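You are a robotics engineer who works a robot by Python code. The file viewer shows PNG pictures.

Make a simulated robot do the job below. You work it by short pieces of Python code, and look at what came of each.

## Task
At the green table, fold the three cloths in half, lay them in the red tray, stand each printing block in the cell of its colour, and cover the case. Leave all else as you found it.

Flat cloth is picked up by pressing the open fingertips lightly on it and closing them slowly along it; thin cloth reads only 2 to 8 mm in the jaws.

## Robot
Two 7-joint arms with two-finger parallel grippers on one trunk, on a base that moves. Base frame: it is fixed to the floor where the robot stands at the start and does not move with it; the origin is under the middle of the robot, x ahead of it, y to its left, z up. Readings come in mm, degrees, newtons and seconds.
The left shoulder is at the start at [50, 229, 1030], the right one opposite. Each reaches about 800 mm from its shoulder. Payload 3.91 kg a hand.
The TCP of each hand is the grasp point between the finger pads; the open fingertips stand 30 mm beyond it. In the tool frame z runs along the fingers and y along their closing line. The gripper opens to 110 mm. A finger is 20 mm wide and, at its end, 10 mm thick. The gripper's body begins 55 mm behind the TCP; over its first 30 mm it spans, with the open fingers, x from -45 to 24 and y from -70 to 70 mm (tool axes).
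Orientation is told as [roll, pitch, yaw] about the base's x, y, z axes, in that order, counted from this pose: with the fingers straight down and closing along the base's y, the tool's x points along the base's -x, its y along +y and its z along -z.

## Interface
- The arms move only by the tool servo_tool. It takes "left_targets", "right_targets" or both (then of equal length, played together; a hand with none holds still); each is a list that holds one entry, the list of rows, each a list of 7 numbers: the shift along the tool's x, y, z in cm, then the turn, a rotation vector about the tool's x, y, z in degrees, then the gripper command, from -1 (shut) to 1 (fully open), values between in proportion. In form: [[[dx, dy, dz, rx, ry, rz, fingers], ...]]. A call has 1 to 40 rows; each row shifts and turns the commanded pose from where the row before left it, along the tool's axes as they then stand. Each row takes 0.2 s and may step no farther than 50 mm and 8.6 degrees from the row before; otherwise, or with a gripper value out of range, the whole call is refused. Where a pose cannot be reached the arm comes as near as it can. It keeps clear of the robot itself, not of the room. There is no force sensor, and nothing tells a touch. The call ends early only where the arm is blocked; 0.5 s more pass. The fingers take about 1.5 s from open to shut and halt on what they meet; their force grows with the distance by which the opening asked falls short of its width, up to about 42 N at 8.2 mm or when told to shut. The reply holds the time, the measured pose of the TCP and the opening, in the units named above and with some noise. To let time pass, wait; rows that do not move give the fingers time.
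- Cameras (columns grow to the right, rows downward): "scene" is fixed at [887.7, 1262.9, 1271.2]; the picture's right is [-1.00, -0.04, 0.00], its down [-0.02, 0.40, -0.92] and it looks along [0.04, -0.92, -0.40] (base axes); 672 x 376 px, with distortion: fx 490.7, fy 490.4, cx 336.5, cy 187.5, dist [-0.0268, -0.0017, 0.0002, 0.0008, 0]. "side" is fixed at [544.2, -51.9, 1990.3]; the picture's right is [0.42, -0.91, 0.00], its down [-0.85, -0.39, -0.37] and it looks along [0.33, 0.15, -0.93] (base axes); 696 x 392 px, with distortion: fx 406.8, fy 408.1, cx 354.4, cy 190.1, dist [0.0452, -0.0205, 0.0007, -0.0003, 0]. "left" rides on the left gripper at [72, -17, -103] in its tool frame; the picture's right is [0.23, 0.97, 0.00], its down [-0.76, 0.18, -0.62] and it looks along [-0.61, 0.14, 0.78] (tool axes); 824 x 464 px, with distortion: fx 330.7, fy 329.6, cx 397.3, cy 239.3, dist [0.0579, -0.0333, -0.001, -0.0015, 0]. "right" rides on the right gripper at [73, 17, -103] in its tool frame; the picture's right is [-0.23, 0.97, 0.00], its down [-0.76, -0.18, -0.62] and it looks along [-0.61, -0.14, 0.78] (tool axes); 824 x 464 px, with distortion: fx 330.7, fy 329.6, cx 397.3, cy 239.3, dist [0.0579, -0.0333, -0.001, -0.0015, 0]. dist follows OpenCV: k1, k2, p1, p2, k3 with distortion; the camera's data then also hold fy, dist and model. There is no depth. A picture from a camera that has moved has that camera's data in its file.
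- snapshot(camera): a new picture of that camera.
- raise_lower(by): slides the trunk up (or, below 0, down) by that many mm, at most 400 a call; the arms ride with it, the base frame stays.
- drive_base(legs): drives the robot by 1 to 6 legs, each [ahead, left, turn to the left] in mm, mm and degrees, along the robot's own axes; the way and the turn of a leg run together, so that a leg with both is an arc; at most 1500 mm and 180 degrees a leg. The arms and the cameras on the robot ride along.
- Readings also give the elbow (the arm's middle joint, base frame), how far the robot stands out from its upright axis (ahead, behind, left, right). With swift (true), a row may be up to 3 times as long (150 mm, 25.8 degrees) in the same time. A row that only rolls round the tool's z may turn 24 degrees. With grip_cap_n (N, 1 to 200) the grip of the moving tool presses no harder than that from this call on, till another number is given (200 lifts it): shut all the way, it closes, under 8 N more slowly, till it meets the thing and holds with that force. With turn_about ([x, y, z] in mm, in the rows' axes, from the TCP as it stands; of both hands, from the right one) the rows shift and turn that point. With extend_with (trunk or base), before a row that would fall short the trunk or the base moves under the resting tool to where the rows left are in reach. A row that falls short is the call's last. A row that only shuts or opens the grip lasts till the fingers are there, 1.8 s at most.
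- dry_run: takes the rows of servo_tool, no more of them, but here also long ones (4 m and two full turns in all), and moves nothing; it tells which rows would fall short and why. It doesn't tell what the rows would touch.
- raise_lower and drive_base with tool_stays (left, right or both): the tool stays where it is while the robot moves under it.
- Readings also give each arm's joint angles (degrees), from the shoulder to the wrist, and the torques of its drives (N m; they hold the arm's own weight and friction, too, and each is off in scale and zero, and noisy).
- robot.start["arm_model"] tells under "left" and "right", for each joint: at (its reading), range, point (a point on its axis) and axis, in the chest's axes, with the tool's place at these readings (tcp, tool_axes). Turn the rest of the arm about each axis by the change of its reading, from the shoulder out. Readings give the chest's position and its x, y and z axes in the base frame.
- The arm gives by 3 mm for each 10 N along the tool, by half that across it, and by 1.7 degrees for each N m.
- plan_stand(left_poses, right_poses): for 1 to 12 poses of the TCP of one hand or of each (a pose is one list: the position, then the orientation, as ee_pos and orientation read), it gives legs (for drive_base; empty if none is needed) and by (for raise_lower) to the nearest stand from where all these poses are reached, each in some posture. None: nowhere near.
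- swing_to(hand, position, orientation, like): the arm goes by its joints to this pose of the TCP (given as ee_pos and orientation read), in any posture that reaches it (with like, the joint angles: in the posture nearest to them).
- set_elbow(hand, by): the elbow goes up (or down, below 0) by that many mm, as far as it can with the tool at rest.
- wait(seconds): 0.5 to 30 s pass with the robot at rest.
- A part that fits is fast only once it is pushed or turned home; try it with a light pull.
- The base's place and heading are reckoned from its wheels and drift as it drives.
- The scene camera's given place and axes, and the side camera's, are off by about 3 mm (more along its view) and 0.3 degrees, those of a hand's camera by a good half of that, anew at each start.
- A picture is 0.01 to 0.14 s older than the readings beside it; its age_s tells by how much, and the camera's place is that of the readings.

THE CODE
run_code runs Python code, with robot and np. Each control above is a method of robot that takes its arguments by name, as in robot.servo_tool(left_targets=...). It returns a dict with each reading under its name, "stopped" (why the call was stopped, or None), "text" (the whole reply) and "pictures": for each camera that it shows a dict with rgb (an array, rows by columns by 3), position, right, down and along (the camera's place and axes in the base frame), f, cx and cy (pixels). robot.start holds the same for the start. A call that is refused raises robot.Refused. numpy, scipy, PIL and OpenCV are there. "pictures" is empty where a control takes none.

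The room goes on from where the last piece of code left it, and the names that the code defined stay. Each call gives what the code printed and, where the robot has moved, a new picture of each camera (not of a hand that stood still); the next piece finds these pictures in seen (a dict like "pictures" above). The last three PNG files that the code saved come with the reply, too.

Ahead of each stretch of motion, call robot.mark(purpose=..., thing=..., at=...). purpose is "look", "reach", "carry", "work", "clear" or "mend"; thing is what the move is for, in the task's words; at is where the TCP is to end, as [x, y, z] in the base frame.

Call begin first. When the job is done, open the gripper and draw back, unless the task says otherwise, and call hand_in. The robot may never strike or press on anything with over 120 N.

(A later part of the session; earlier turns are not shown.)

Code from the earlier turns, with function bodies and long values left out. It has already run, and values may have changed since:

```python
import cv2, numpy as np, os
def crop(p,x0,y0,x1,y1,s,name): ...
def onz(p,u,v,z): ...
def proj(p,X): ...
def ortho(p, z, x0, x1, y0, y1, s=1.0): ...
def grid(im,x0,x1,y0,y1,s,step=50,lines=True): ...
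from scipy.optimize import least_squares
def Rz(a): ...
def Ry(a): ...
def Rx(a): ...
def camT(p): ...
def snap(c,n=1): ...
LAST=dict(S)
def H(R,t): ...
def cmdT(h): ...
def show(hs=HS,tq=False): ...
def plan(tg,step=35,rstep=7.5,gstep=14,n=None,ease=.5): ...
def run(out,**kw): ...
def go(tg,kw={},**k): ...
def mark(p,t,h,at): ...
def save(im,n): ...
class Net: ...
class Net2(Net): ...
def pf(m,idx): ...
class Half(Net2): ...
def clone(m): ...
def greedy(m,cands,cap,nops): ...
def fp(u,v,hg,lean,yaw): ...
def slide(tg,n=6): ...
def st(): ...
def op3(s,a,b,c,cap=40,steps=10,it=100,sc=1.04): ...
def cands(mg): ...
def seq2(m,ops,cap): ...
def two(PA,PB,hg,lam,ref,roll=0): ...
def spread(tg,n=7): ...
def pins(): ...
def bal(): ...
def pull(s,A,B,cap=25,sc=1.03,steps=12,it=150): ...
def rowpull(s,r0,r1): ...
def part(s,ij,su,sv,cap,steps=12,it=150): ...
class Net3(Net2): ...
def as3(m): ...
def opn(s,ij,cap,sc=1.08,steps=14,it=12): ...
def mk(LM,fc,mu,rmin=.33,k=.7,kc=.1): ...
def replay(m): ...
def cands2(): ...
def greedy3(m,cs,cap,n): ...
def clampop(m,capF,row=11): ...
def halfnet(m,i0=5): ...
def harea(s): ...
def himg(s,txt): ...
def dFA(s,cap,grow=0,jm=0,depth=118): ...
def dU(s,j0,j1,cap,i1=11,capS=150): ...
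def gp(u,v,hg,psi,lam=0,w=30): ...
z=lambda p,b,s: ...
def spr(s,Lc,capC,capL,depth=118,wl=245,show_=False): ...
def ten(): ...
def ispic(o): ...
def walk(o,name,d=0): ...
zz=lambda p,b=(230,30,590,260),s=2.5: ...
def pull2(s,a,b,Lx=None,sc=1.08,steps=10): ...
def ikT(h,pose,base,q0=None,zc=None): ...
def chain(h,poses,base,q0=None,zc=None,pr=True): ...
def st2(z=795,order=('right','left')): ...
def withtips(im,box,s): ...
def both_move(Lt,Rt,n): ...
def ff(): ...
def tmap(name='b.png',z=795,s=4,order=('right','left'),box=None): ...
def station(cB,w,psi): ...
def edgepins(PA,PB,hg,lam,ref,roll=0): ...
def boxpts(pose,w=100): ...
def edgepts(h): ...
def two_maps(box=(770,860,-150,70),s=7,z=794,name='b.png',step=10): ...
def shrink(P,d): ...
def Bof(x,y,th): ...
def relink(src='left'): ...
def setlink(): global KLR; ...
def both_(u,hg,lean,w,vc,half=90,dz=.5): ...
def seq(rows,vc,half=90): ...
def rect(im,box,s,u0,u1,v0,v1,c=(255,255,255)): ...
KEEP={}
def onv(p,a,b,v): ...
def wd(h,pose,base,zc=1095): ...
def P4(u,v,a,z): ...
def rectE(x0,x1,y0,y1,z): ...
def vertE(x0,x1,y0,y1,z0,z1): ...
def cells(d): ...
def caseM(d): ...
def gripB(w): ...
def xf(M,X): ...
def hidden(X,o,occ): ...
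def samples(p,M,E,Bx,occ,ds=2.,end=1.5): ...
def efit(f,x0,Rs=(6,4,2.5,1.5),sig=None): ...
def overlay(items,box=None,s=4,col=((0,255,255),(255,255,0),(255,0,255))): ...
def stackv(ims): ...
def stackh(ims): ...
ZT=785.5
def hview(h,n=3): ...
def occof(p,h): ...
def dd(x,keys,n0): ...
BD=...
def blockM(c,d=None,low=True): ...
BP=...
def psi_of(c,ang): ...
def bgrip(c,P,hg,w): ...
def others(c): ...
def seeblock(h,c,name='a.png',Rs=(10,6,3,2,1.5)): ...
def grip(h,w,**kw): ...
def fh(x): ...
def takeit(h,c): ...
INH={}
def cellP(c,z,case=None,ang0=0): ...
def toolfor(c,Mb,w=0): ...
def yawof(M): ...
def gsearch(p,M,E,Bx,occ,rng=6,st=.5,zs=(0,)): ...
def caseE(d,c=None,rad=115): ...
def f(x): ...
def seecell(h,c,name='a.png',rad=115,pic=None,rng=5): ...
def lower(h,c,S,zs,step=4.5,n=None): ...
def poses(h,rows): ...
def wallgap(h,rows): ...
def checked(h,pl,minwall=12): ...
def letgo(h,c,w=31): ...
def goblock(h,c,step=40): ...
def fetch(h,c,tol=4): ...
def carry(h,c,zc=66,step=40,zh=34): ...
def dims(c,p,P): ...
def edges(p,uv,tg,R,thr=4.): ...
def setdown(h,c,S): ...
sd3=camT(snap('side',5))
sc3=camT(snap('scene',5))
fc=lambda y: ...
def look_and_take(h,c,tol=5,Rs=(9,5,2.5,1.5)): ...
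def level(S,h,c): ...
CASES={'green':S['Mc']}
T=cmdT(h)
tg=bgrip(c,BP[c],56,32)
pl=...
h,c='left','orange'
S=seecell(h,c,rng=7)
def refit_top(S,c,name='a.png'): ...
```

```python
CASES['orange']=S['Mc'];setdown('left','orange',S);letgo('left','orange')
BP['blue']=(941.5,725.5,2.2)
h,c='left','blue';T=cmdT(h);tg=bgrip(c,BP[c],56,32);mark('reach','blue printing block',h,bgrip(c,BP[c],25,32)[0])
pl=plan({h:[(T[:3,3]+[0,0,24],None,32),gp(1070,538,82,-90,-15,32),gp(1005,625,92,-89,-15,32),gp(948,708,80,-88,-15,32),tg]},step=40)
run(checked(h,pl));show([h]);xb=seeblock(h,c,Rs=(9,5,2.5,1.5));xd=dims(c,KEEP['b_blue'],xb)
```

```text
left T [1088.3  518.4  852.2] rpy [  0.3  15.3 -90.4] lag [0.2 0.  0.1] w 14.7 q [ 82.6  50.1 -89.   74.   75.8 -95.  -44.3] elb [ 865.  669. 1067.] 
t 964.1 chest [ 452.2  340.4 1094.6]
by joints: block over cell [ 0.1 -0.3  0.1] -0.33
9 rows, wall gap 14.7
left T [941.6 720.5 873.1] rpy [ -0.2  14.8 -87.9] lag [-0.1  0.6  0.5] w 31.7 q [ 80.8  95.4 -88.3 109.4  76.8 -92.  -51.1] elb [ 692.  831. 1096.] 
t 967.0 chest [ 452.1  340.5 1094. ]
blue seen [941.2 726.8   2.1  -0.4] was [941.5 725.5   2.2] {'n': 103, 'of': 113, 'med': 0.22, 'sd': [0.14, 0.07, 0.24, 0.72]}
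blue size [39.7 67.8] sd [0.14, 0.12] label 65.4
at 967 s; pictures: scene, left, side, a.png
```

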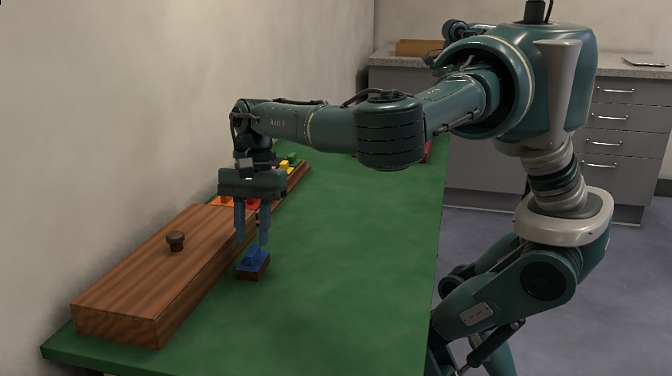

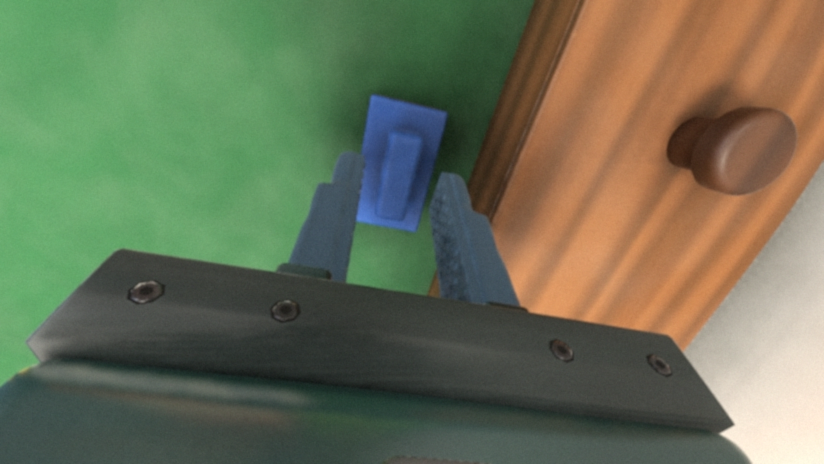

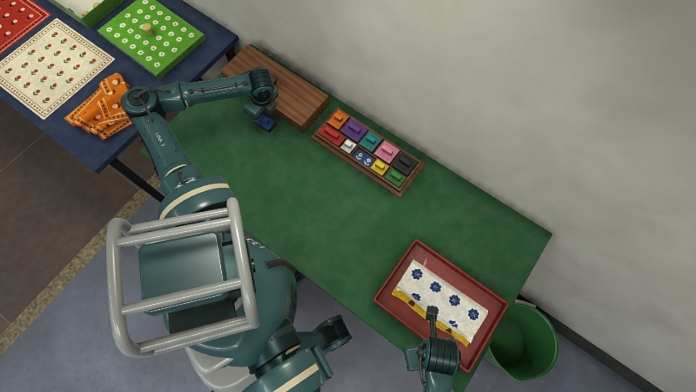

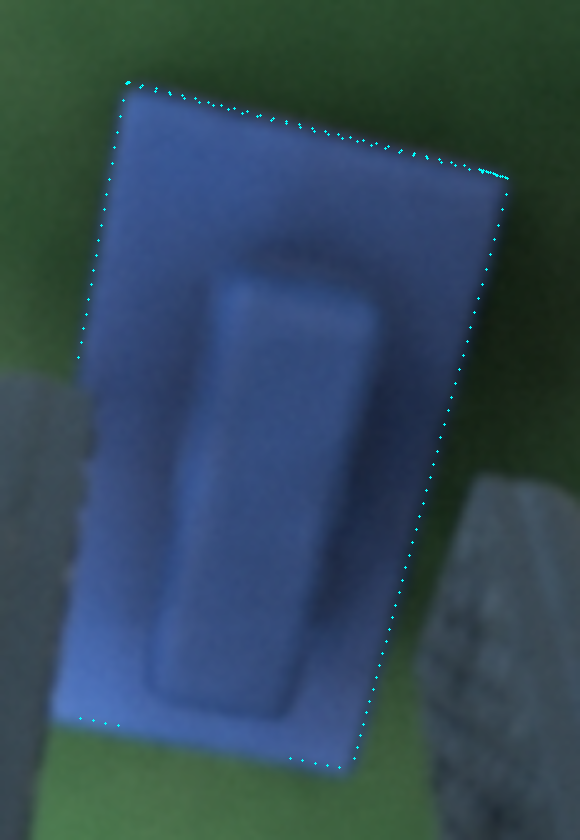

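```python
h,c='left','blue';BD[c].update(a=39.8,b=67.6);BP[c]=tuple(xd[:3]);takeit(h,c);carry(h,c,zc=74);S=seecell(h,c,rng=6,name='b.png');refit_top(S,c)
```

```text
left T [941.9 721.  841.1] rpy [ -0.2  14.9 -87.8] lag [ 0.5  0.3 -0.5] w 31.7 q [ 77.5  94.3 -91.  108.3  75.1 -86.5 -49.7] elb [ 697.  829. 1094.] 
t 968.0 chest [ 452.2  340.4 1094.1]
left T [941.9 720.9 842.6] rpy [ -0.1  14.9 -87.8] lag [0.5 0.2 1. ] w 14.7 q [ 77.5  94.3 -90.9 108.3  75.1 -86.7 -49.8] elb [ 697.  829. 1094.] 
t 968.8 chest [ 452.2  340.4 1094.1]
in hand before centring [-9.4 -0.4 56.6]
13 rows, wall gap 73.5
left T [1028.7  372.9  876.8] rpy [ -0.2  15.1 -90.1] lag [0.3 0.3 0.2] w 14.7 q [  85.2   34.7  -89.2   78.8   80.6 -101.2  -24.4] elb [ 890.  590. 1075.] 
t 971.9 chest [ 452.   340.1 1097.1]
block in hand corr [-0.7 -0.1 -0.4  0.   0.  -0. ] 75 84 0.26
search [4.34, 0.0, 1.0, 0.0] [4.16, 0.0, -3.0, 0.0] cell corr [-0.2  1.2 -0.3  0.4] 368 375 0.17
block over cell by [-0.4 -0.8 23.5] turn 0.06 tilt [ 0.1 -0.2]
in hand [-0.7  0.5 -0.2] {'n': 43, 'of': 46, 'med': 0.13, 'sd': [0.13, 0.11, 0.33]}
block over cell [-0.3 -0.1 23.5] 0.2
at 972 s; pictures: scene, left, side, b.png, a.png
```

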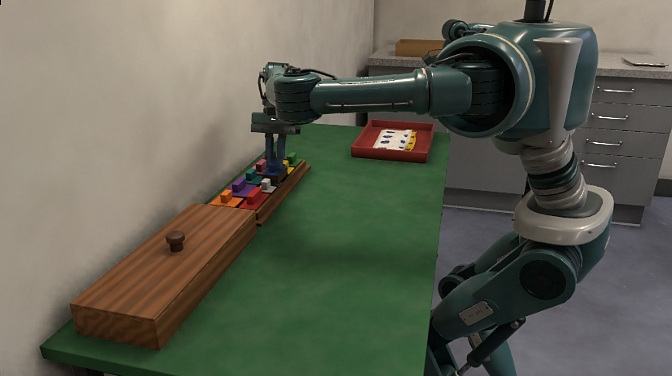

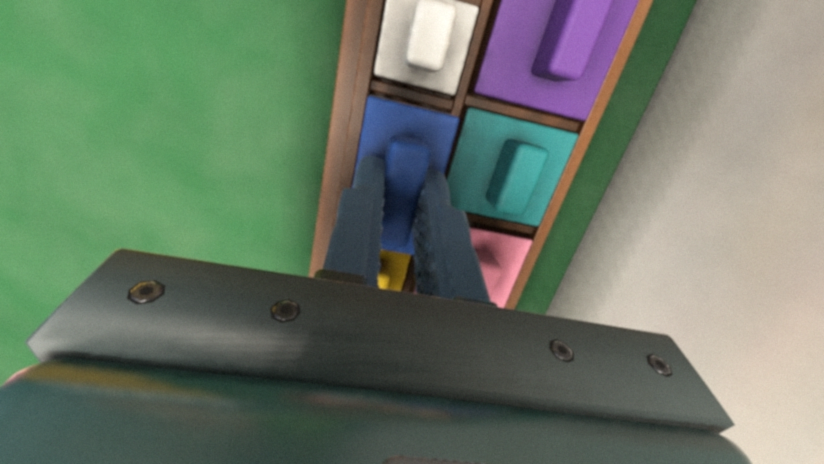

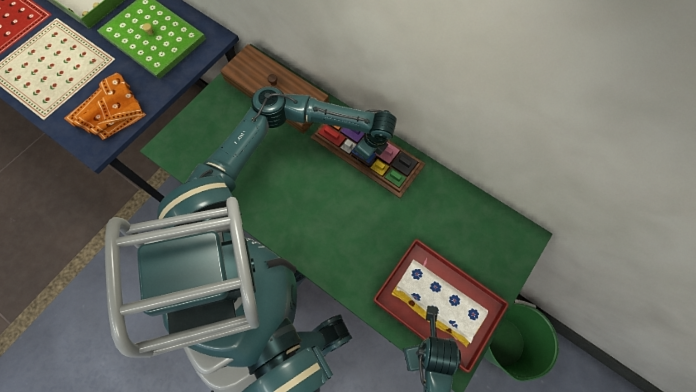

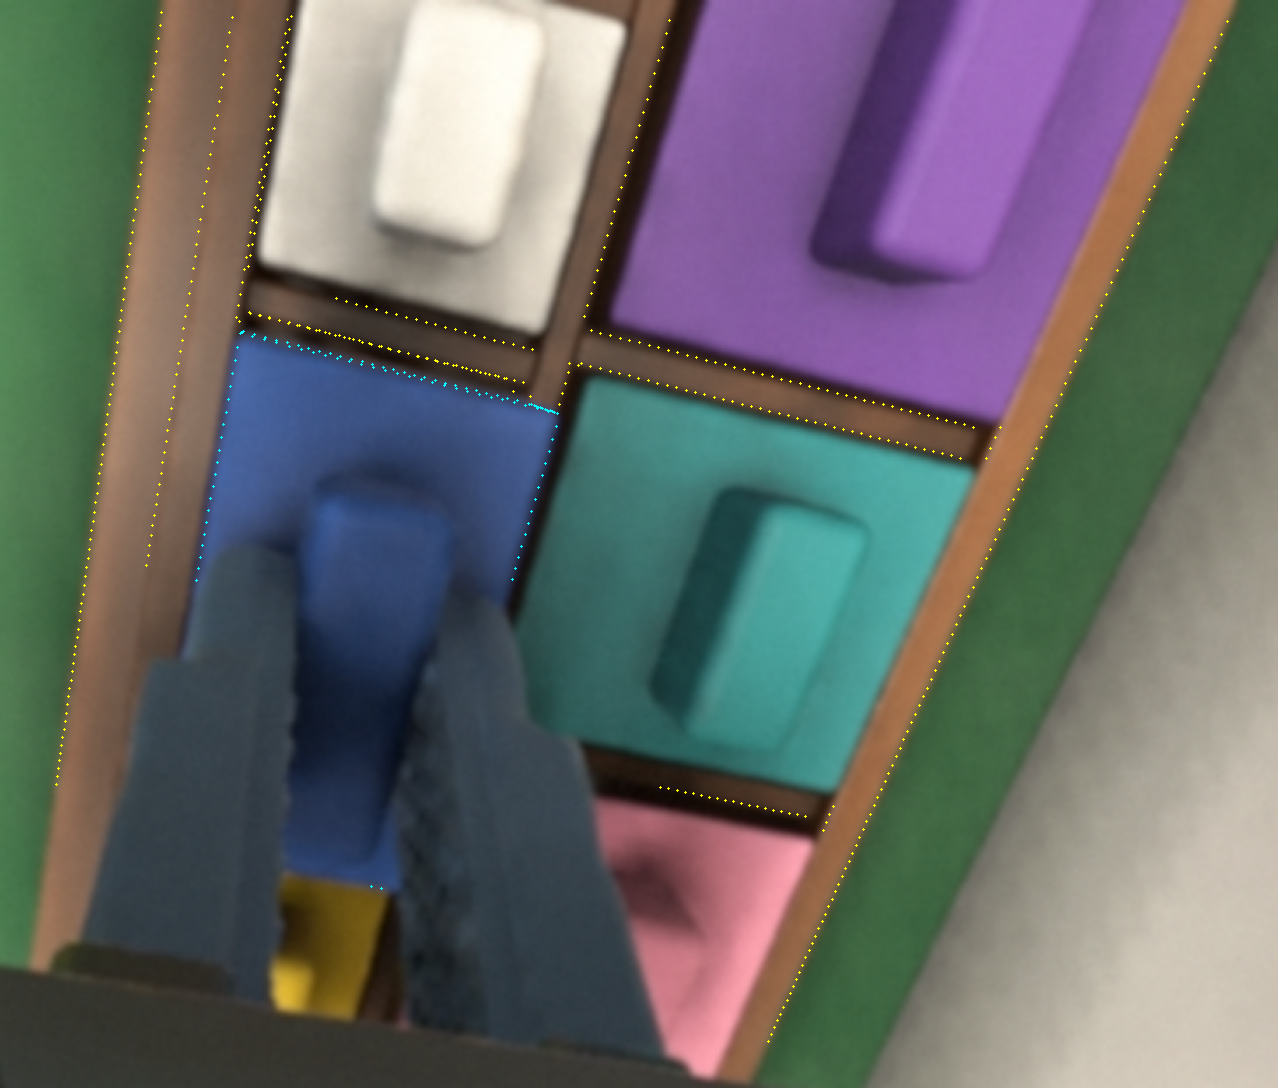

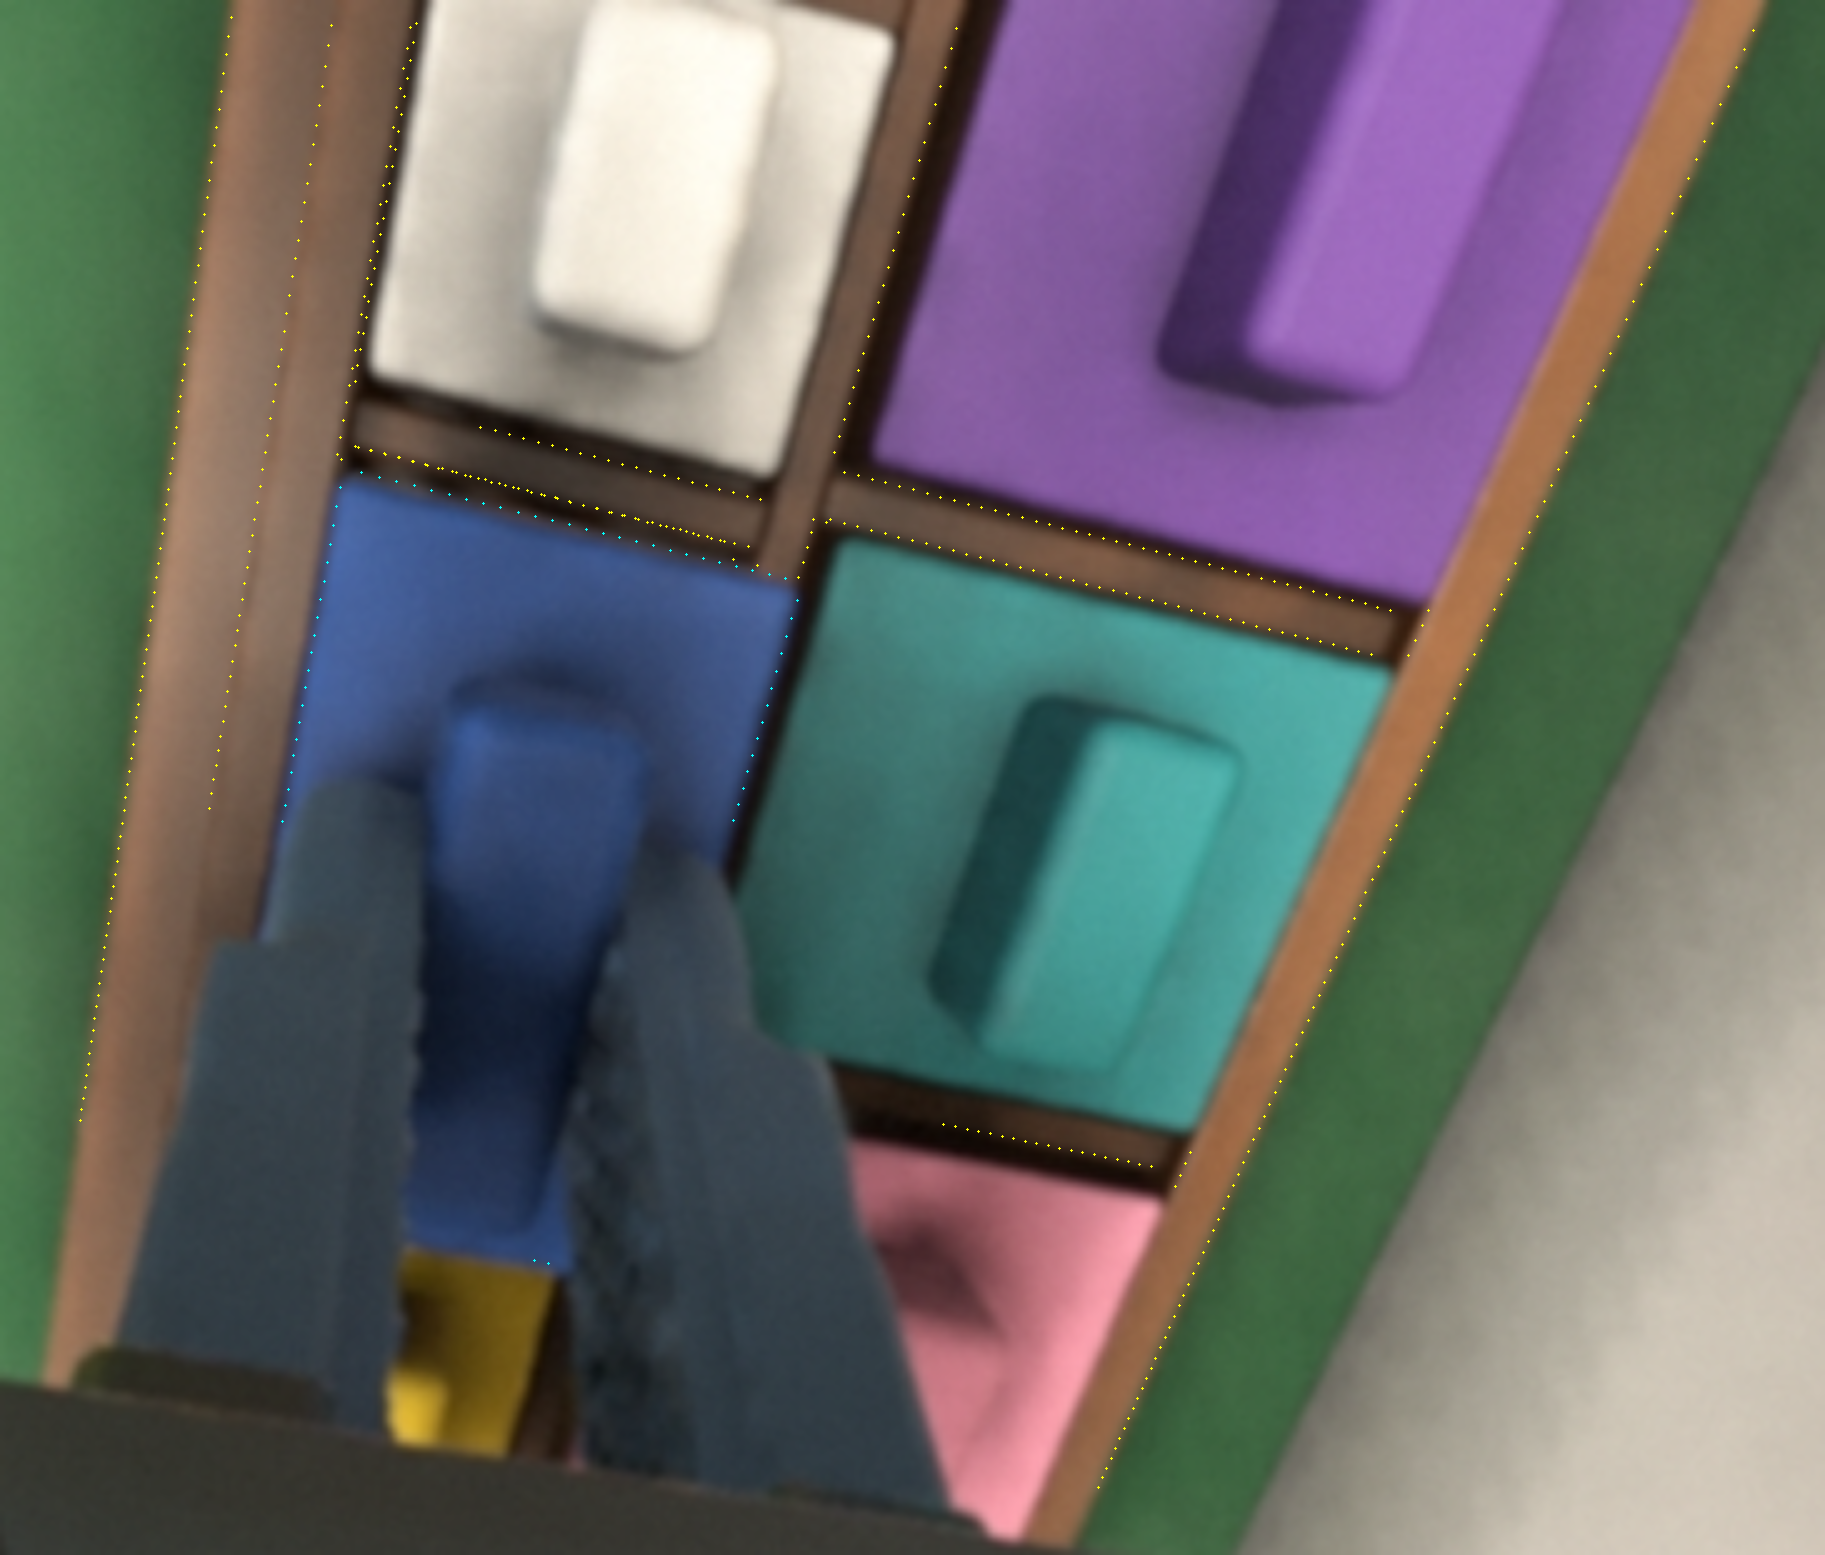

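```python
CASES['blue']=S['Mc'];setdown('left','blue',S)
for k,M in CASES.items(): print(k,M[:3,3].round(1),round(yawof(M),2))
CV=dict(a=146,b=360,h=57)
def coverM(d=None,low=True):
    d=d or CV;a,b,hh=d['a']/2,d['b']/2,d['h'];E=rectE(-a,a,-b,b,hh)+vertE(-a,a,-b,b,0,hh)+(rectE(-a,a,-b,b,0) if low else [])
    return np.array(E,float),np.array([((-a,-b,0),(a,b,hh)),((-17,-17,0),(17,17,hh+34))],float)
bo=[(P4(941,821,13,ZT),blockM('green')[1]+[[-2,-2,0],[2,2,2]]),(P4(942,726,2,ZT),blockM('blue')[1]+[[-2,-2,0],[2,2,2]])]
VC=[(sd3,bo),(sc3,bo),(KEEP['b_blue'],KEEP['b_blue']['occ']+bo),(KEEP['w_L'],KEEP['w_L']['occ']+bo),(KEEP['w_R'],KEEP['w_R']['occ']+bo)]
E,Bx=coverM();X0=[]
for p,oc in VC:
    b=gsearch(p,P4(1061,778,0,ZT),E,Bx,oc,rng=8,st=1);X0.append([1061+b[0][1],778+b[0][2],0]);print(np.round(b[0],2))
def f(x):
    E,Bx=coverM(dict(a=x[-3],b=x[-2],h=x[-1]));return [(p,P4(*x[3*i:3*i+3],ZT),E,Bx,oc) for i,(p,oc) in enumerate(VC)]
x,inf=efit(f,np.r_[np.ravel(X0),146,360,57],Rs=(4,3,2,1.5),sig=[6,6,1]*5+[5,5,4]);print(x[:-3].reshape(-1,3).round(2),x[-3:],inf);xcv=x
it=f(x);save(stackv([stackh([overlay([it[0]],s=5),overlay([it[1]],s=4)]),stackh([overlay([it[2]],s=2.3),overlay([it[3]],s=2.3)])]),'a.png')
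crop(KEEP['b_blue'],640,80,824,220,7,'b.png');crop(sc3,150,215,200,265,16,'c.png')
```

```text
left T [1029.   373.1  853.1] rpy [ -0.3  15.1 -90.1] lag [ 0.4  0.2 -0.3] w 14.7 q [ 82.9  34.4 -89.8  78.   79.  -99.  -24.5] elb [ 889.  588. 1064.] 
t 973.1 chest [ 452.2  340.1 1097.1]
by joints: block over cell [-0.1  0.1 -0.2] 0.23
green [1061.9  387.4  786.1] -0.38
orange [1062.9  387.9  785.6] -0.18
blue [1062.2  388.5  785.9] -0.47
[ 3.9 -2.  -3.   0. ]
[ 3.4  1.  -8.   0. ]
[ 2.6  0.  -8.   0. ]
[ 3.7  1.  -4.   0. ]
[4.5 0.  2.  0. ]
[[1060.9  774.8   -0.4]
 [1060.6  768.3   -0.3]
 [1060.3  770.1   -0.4]
 [1061.1  775.6   -0.2]
 [1060.4  776.5   -0.2]] [141.9 356.9  54.8] {'n': 2302, 'of': 2322, 'med': 0.14, 'sd': [0.13, 0.19, 0.07, 0.11, 0.23, 0.04, 0.09, 3.61, 0.08, 0.12, 0.2, 0.05, 0.22, 0.21, 0.09, 0.13, 0.36, 0.07]}
at 973 s; pictures: scene, left, side, a.png, b.png, c.png
```

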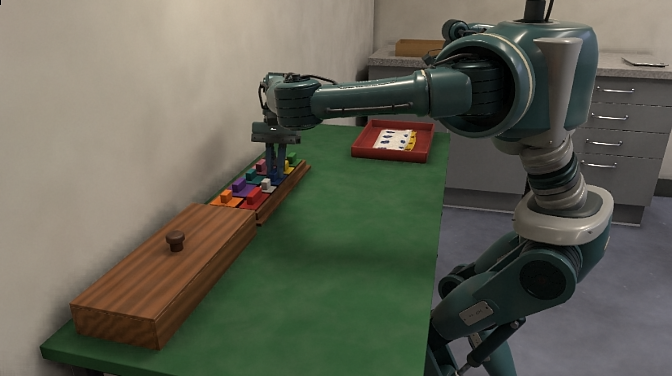

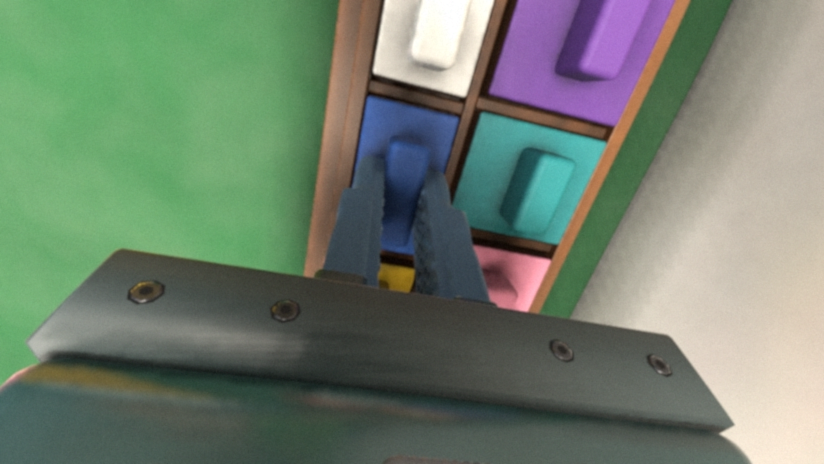

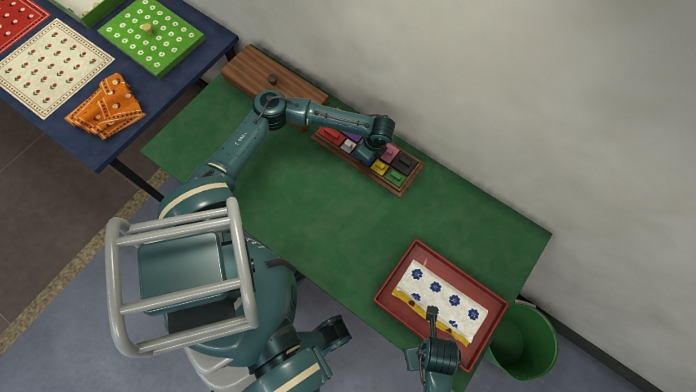

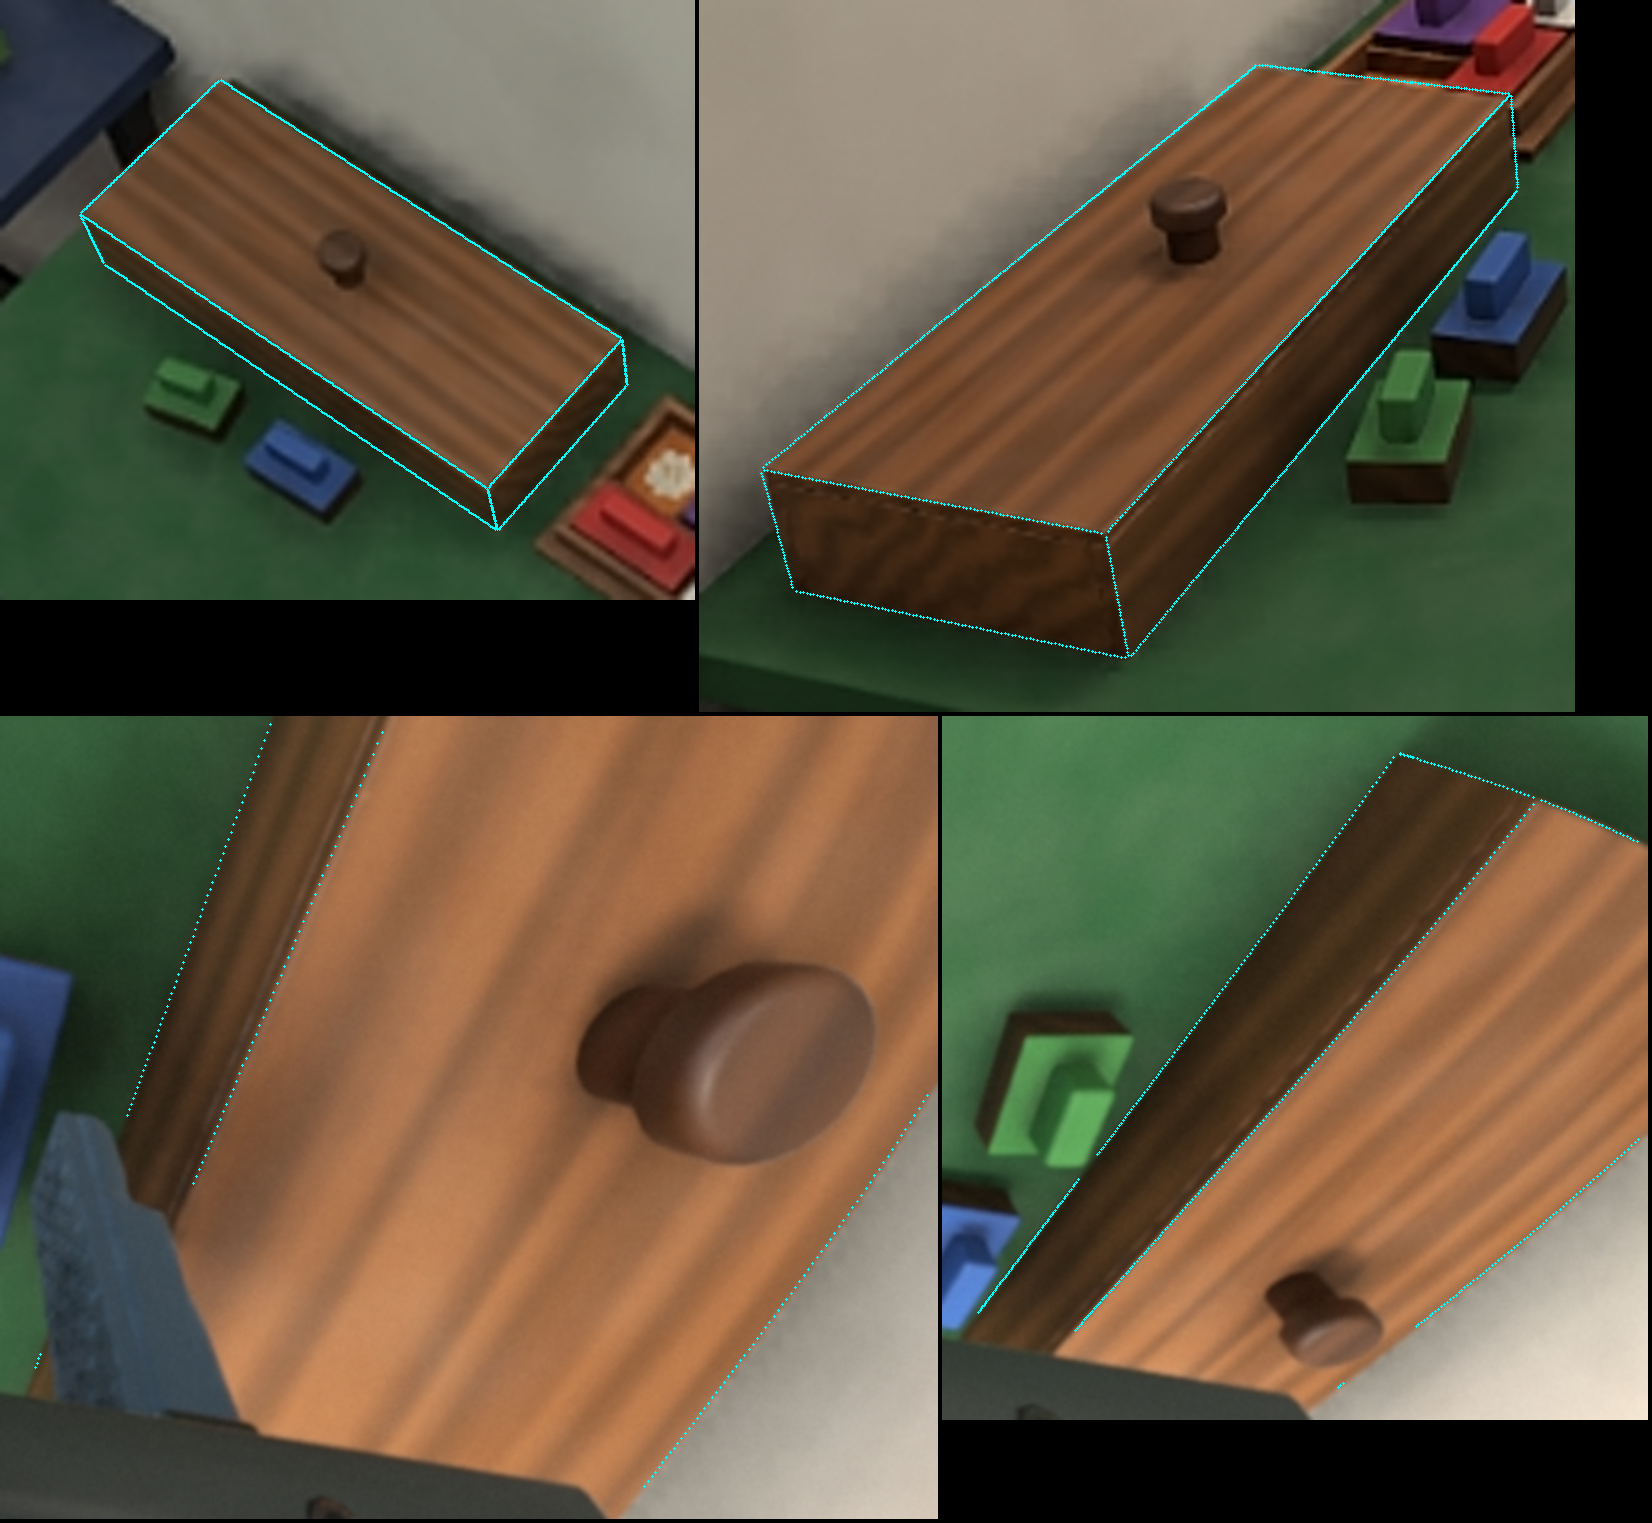

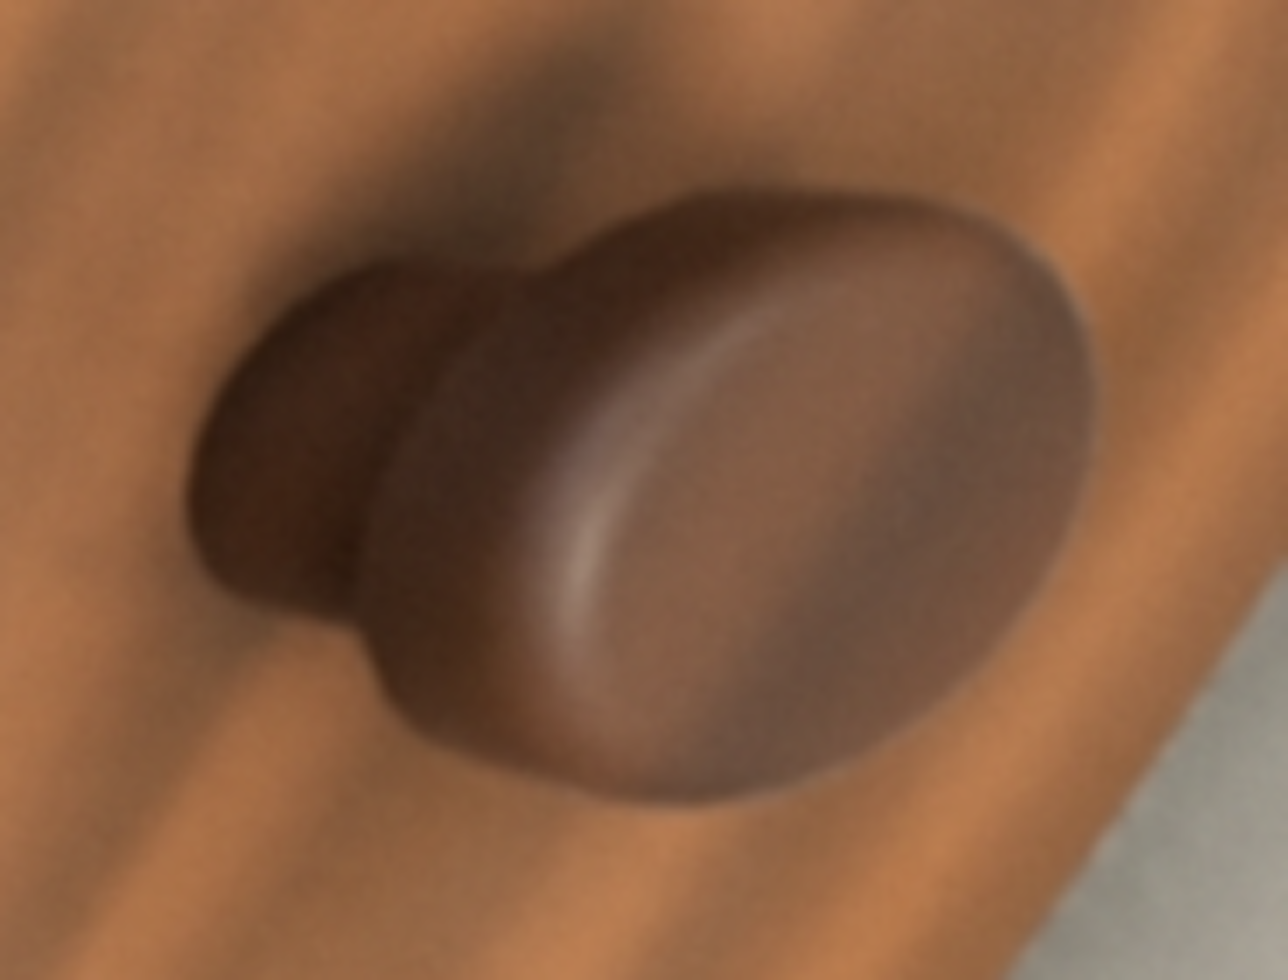

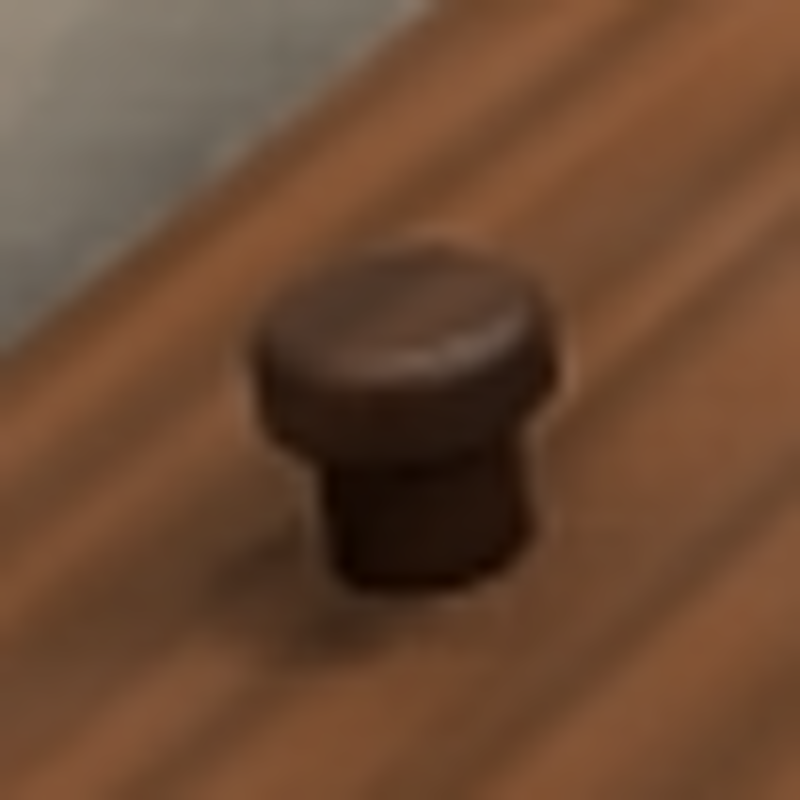

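```python
CV=dict(a=141.9,b=356.9,h=54.8)
p=KEEP['b_blue']
def cpts(pts): return [(640+(a+.5)/7-.5,80+(b+.5)/7-.5) for a,b in pts]
base_=cpts([(187,490),(205,400),(260,325),(330,280),(390,260),(205,565),(240,598)])
hbot=cpts([(357,600),(368,520),(410,430),(480,335),(560,265),(640,215),(385,690)])
htop=cpts([(980,215),(1060,280),(1098,390),(1075,520),(1010,630),(900,735),(800,785)])
def kres(x):
    u,v,rs,rh,z1,z2=x;o=[]
    for pts,z,r_ in((base_,0,rs),(hbot,z1,rh),(htop,z2,rh-.5)): o+=[np.linalg.norm(onz(p,a,b,ZT+CV['h']+z)[:2]-[u,v])-r_ for a,b in pts]
    return o
s=least_squares(kres,[1060,775,10,15,20,30]);print('u,v,r stem,r head,head from,to',s.x.round(1),np.round(s.fun,1))
for nm,pp,a,b,x_ in(('scene',sc3,150+405/16-.5,215+315/16-.5,xcv[3:6]),('side',sd3,None,None,xcv[:3])):
    print(nm,'cover centre at knob top projects to',proj(pp,[[x_[0],x_[1],ZT+CV['h']+s.x[5]]]).round(1),'seen',a,b)
q=proj(sd3,[[xcv[0],xcv[1],ZT+CV['h']+s.x[5]]])[0];t=np.linspace(0,2*np.pi,25)
def circ(r_,z): return [((r_*np.cos(a),r_*np.sin(a),z),(r_*np.cos(b),r_*np.sin(b),z)) for a,b in zip(t[:-1],t[1:])]
KN=s.x;Ek=np.array(circ(KN[3],CV['h']+KN[5])+circ(KN[2],CV['h']));nb=np.zeros((0,2,3))
save(stackh([overlay([(sd3,P4(*xcv[:3],ZT),Ek,nb,[])],s=12),overlay([(sc3,P4(*xcv[3:6],ZT),Ek,nb,[])],s=10),overlay([(KEEP['w_L'],P4(*xcv[9:12],ZT),Ek,nb,[])],s=7)]),'a.png')
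```

```text
u,v,r stem,r head,head from,to [1060.5  776.    10.6   15.7   19.6   29.2] [-0.4  0.1  0.3  0.   0.  -0.2  0.1  0.3  0.2 -0.1 -0.2 -0.2 -0.   0.1  0.2 -0.2 -0.   0.1  0.   0.  -0.1]
scene cover centre at knob top projects to [[174.7 233.4]] seen 174.8125 234.1875
side cover centre at knob top projects to [[271.6  77.3]] seen None None
at 973 s; pictures: a.png
```

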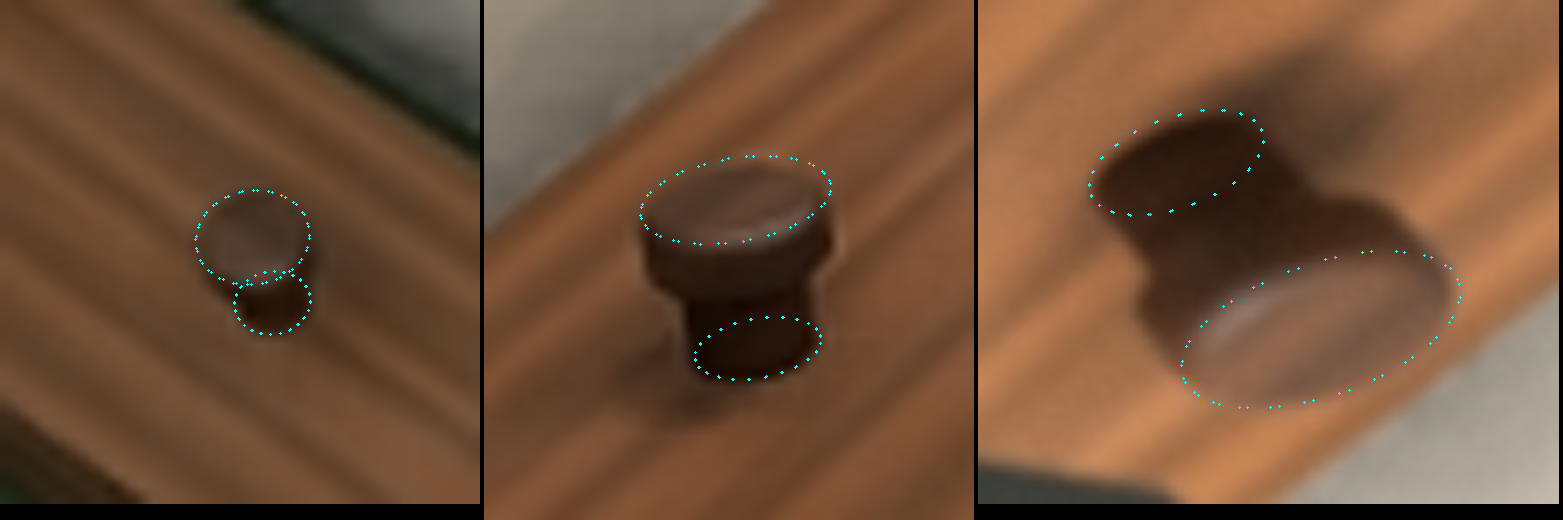

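```python
letgo('left','blue');h='left';T=cmdT(h);LK=-8
def kgrip(u,v,hg,w,psi=-90.35): return gp(u,v+2.3,hg,psi,LK,w)
mark('reach','cover','left',kgrip(1060.5,776,63,46)[0])
pl=plan({h:[(T[:3,3]+[0,0,24],None,32),gp(1031,400,84,-90,-14.5,34),gp(1046,580,110,-90,-11,42),kgrip(1059,745,110,48),kgrip(1060.5,776,97,48)]},step=42)
run(checked(h,pl));show([h])
sd4=camT(snap('side',6));sc4=camT(snap('scene',6));pk=hview('left',4)
box=(970,1160,190,590);save(grid(ortho(sd4,816,*box,4),*box,4,50,False),'b.png')
def coverK():
    E,Bx=coverM(low=False);return np.vstack([E[:4],np.array(circ(KN[2],CV['h']))]),np.array([Bx[0],((-11,-11,CV['h']+19),(11,11,CV['h']+29)),((-7,-7,0),(7,7,CV['h']+20))])
def knob_head(): return np.array(circ(KN[3]-.5,CV['h']+KN[5]-.5))
Ek,Bk=coverK()
it=[(pk,P4(1060.5,776,-.35,ZT),np.vstack([Ek,knob_head()]),Bk,pk['occ'])];save(overlay(it,s=2.3),'a.png')
```

```text
12 rows, wall gap 41.7
left T [1060.7  774.6  913.4] rpy [  0.    7.9 -90.4] lag [0.2 0.4 0.3] w 47.8 q [ 84.9  80.4 -82.6  70.9  80.6 -93.6 -78.3] elb [ 763.  794. 1092.] 
t 976.6 chest [ 451.8  340.4 1095.5]
at 977 s; pictures: scene, left, side, b.png, a.png
```

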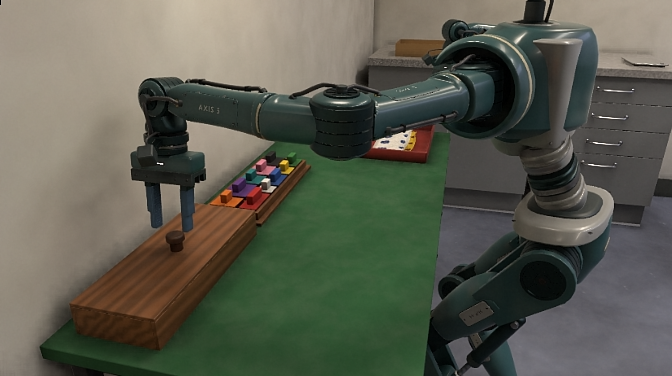

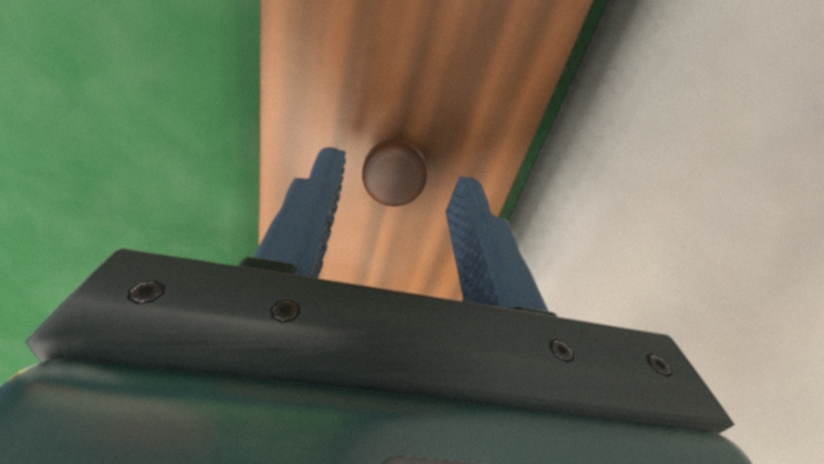

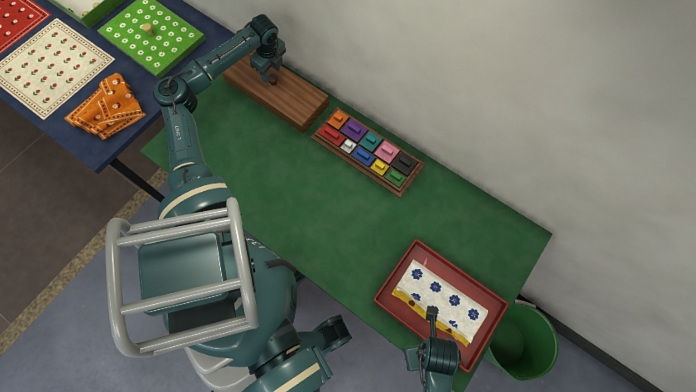

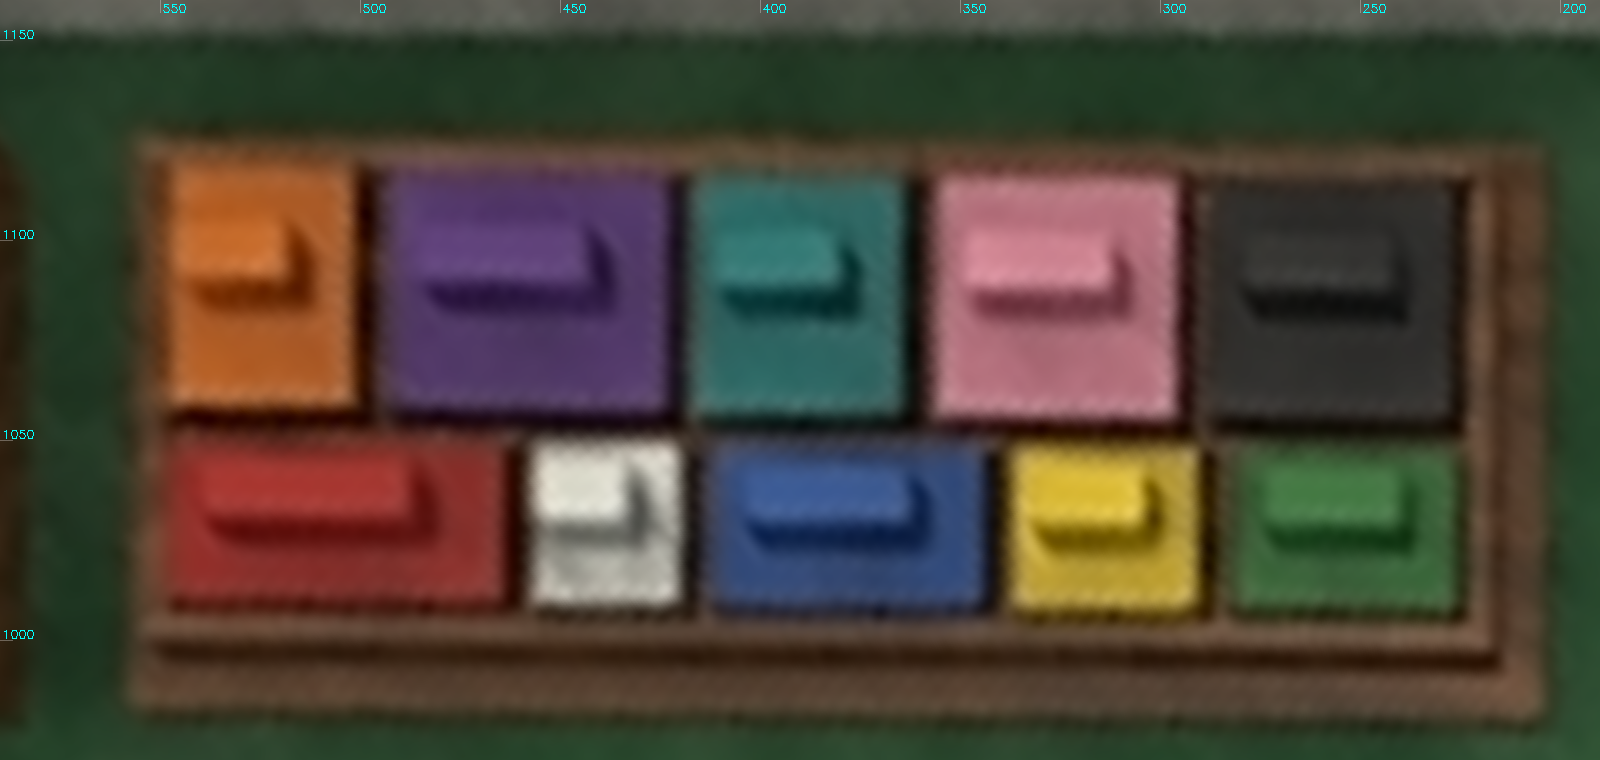

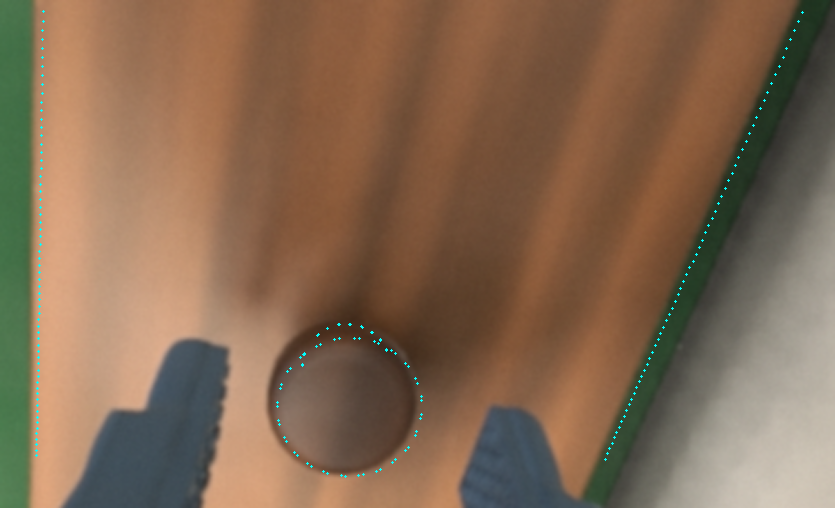

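```python
def arc(r_,z,a0,a1,n=10):
    t=np.radians(np.linspace(a0,a1,n+1));return [((r_*np.cos(a),r_*np.sin(a),z),(r_*np.cos(b),r_*np.sin(b),z)) for a,b in zip(t[:-1],t[1:])]
a_,b_,h_=CV['a']/2,CV['b']/2,CV['h']
EK=np.array(rectE(-a_,a_,-b_,b_,h_)[:2]+arc(KN[3]-.5,h_+KN[5],-130,-30,5)+arc(KN[3],h_+KN[4],55,145,5),float)
def seecover(p,M0,name='a.png',free=(0,1,2),Rs=(6,3,2,1.5)):
    def M(x):
        y=np.zeros(6);y[list(free)]=x;return M0@H(Rz(y[2])@Rx(y[4])@Ry(y[5]),y[[0,1,3]])
    f=lambda x:[(p,M(x),EK,nb,p['occ'])];x,inf=efit(f,np.zeros(len(free)),Rs=Rs);print('cover corr',x.round(2),inf)
    if name: save(overlay(f(x),s=2.5),name)
    return M(x)
Mcv=seecover(pk,P4(1060.5,776,-.35,ZT),'b.png');seecover(pk,Mcv,None,free=(0,1,2,3));print(Mcv[:3,3],yawof(Mcv))
tg=kgrip(Mcv[0,3],Mcv[1,3],63,48,psi=-90+yawof(Mcv));mark('reach','cover','left',tg[0])
go({'left':[tg]},step=14);show(['left']);grip('left',0);show(['left'])
TQ0=np.array(LAST['left_joint torques']);pg=hview('left',4);Mg=seecover(pg,Mcv,'a.png');INH['cover']=np.linalg.inv(pg['tool'])@Mg;print(Mg[:3,3],yawof(Mg),INH['cover'][:3,3])
```

```text
cover corr [-1.4  0.2  0.2] {'n': 112, 'of': 116, 'med': 0.19, 'sd': [0.06, 0.17, 0.08]}
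cover corr [-0.  -0.1 -0.1 -0.1] {'n': 113, 'of': 117, 'med': 0.22, 'sd': [0.08, 0.19, 0.11, 0.14]}
[1059.1  776.3  785.5] -0.12599471837115095
left T [1059.   774.3  878.8] rpy [  0.    8.1 -90.3] lag [-0.1 -0.  -0.3] w 47.8 q [ 80.6  80.5 -84.   71.4  81.7 -88.2 -77.2] elb [ 762.  794. 1086.] 
t 977.5 chest [ 451.8  340.4 1095.5]
left T [1059.1  774.4  879.9] rpy [  0.    8.  -90.4] lag [ 0.  -0.   0.8] w 30.8 q [ 80.7  80.5 -83.9  71.4  81.7 -88.3 -77.2] elb [ 762.  794. 1086.] 
t 978.3 chest [ 451.8  340.4 1095.5]
cover corr [-0.5 -0.2 -0.3] {'n': 121, 'of': 127, 'med': 0.19, 'sd': [0.04, 0.14, 0.06]}
[1058.5  776.1  785.5] -0.4775651636298974 [-11.4  -0.6  93.7]
at 978 s; pictures: scene, left, side, b.png, a.png
```

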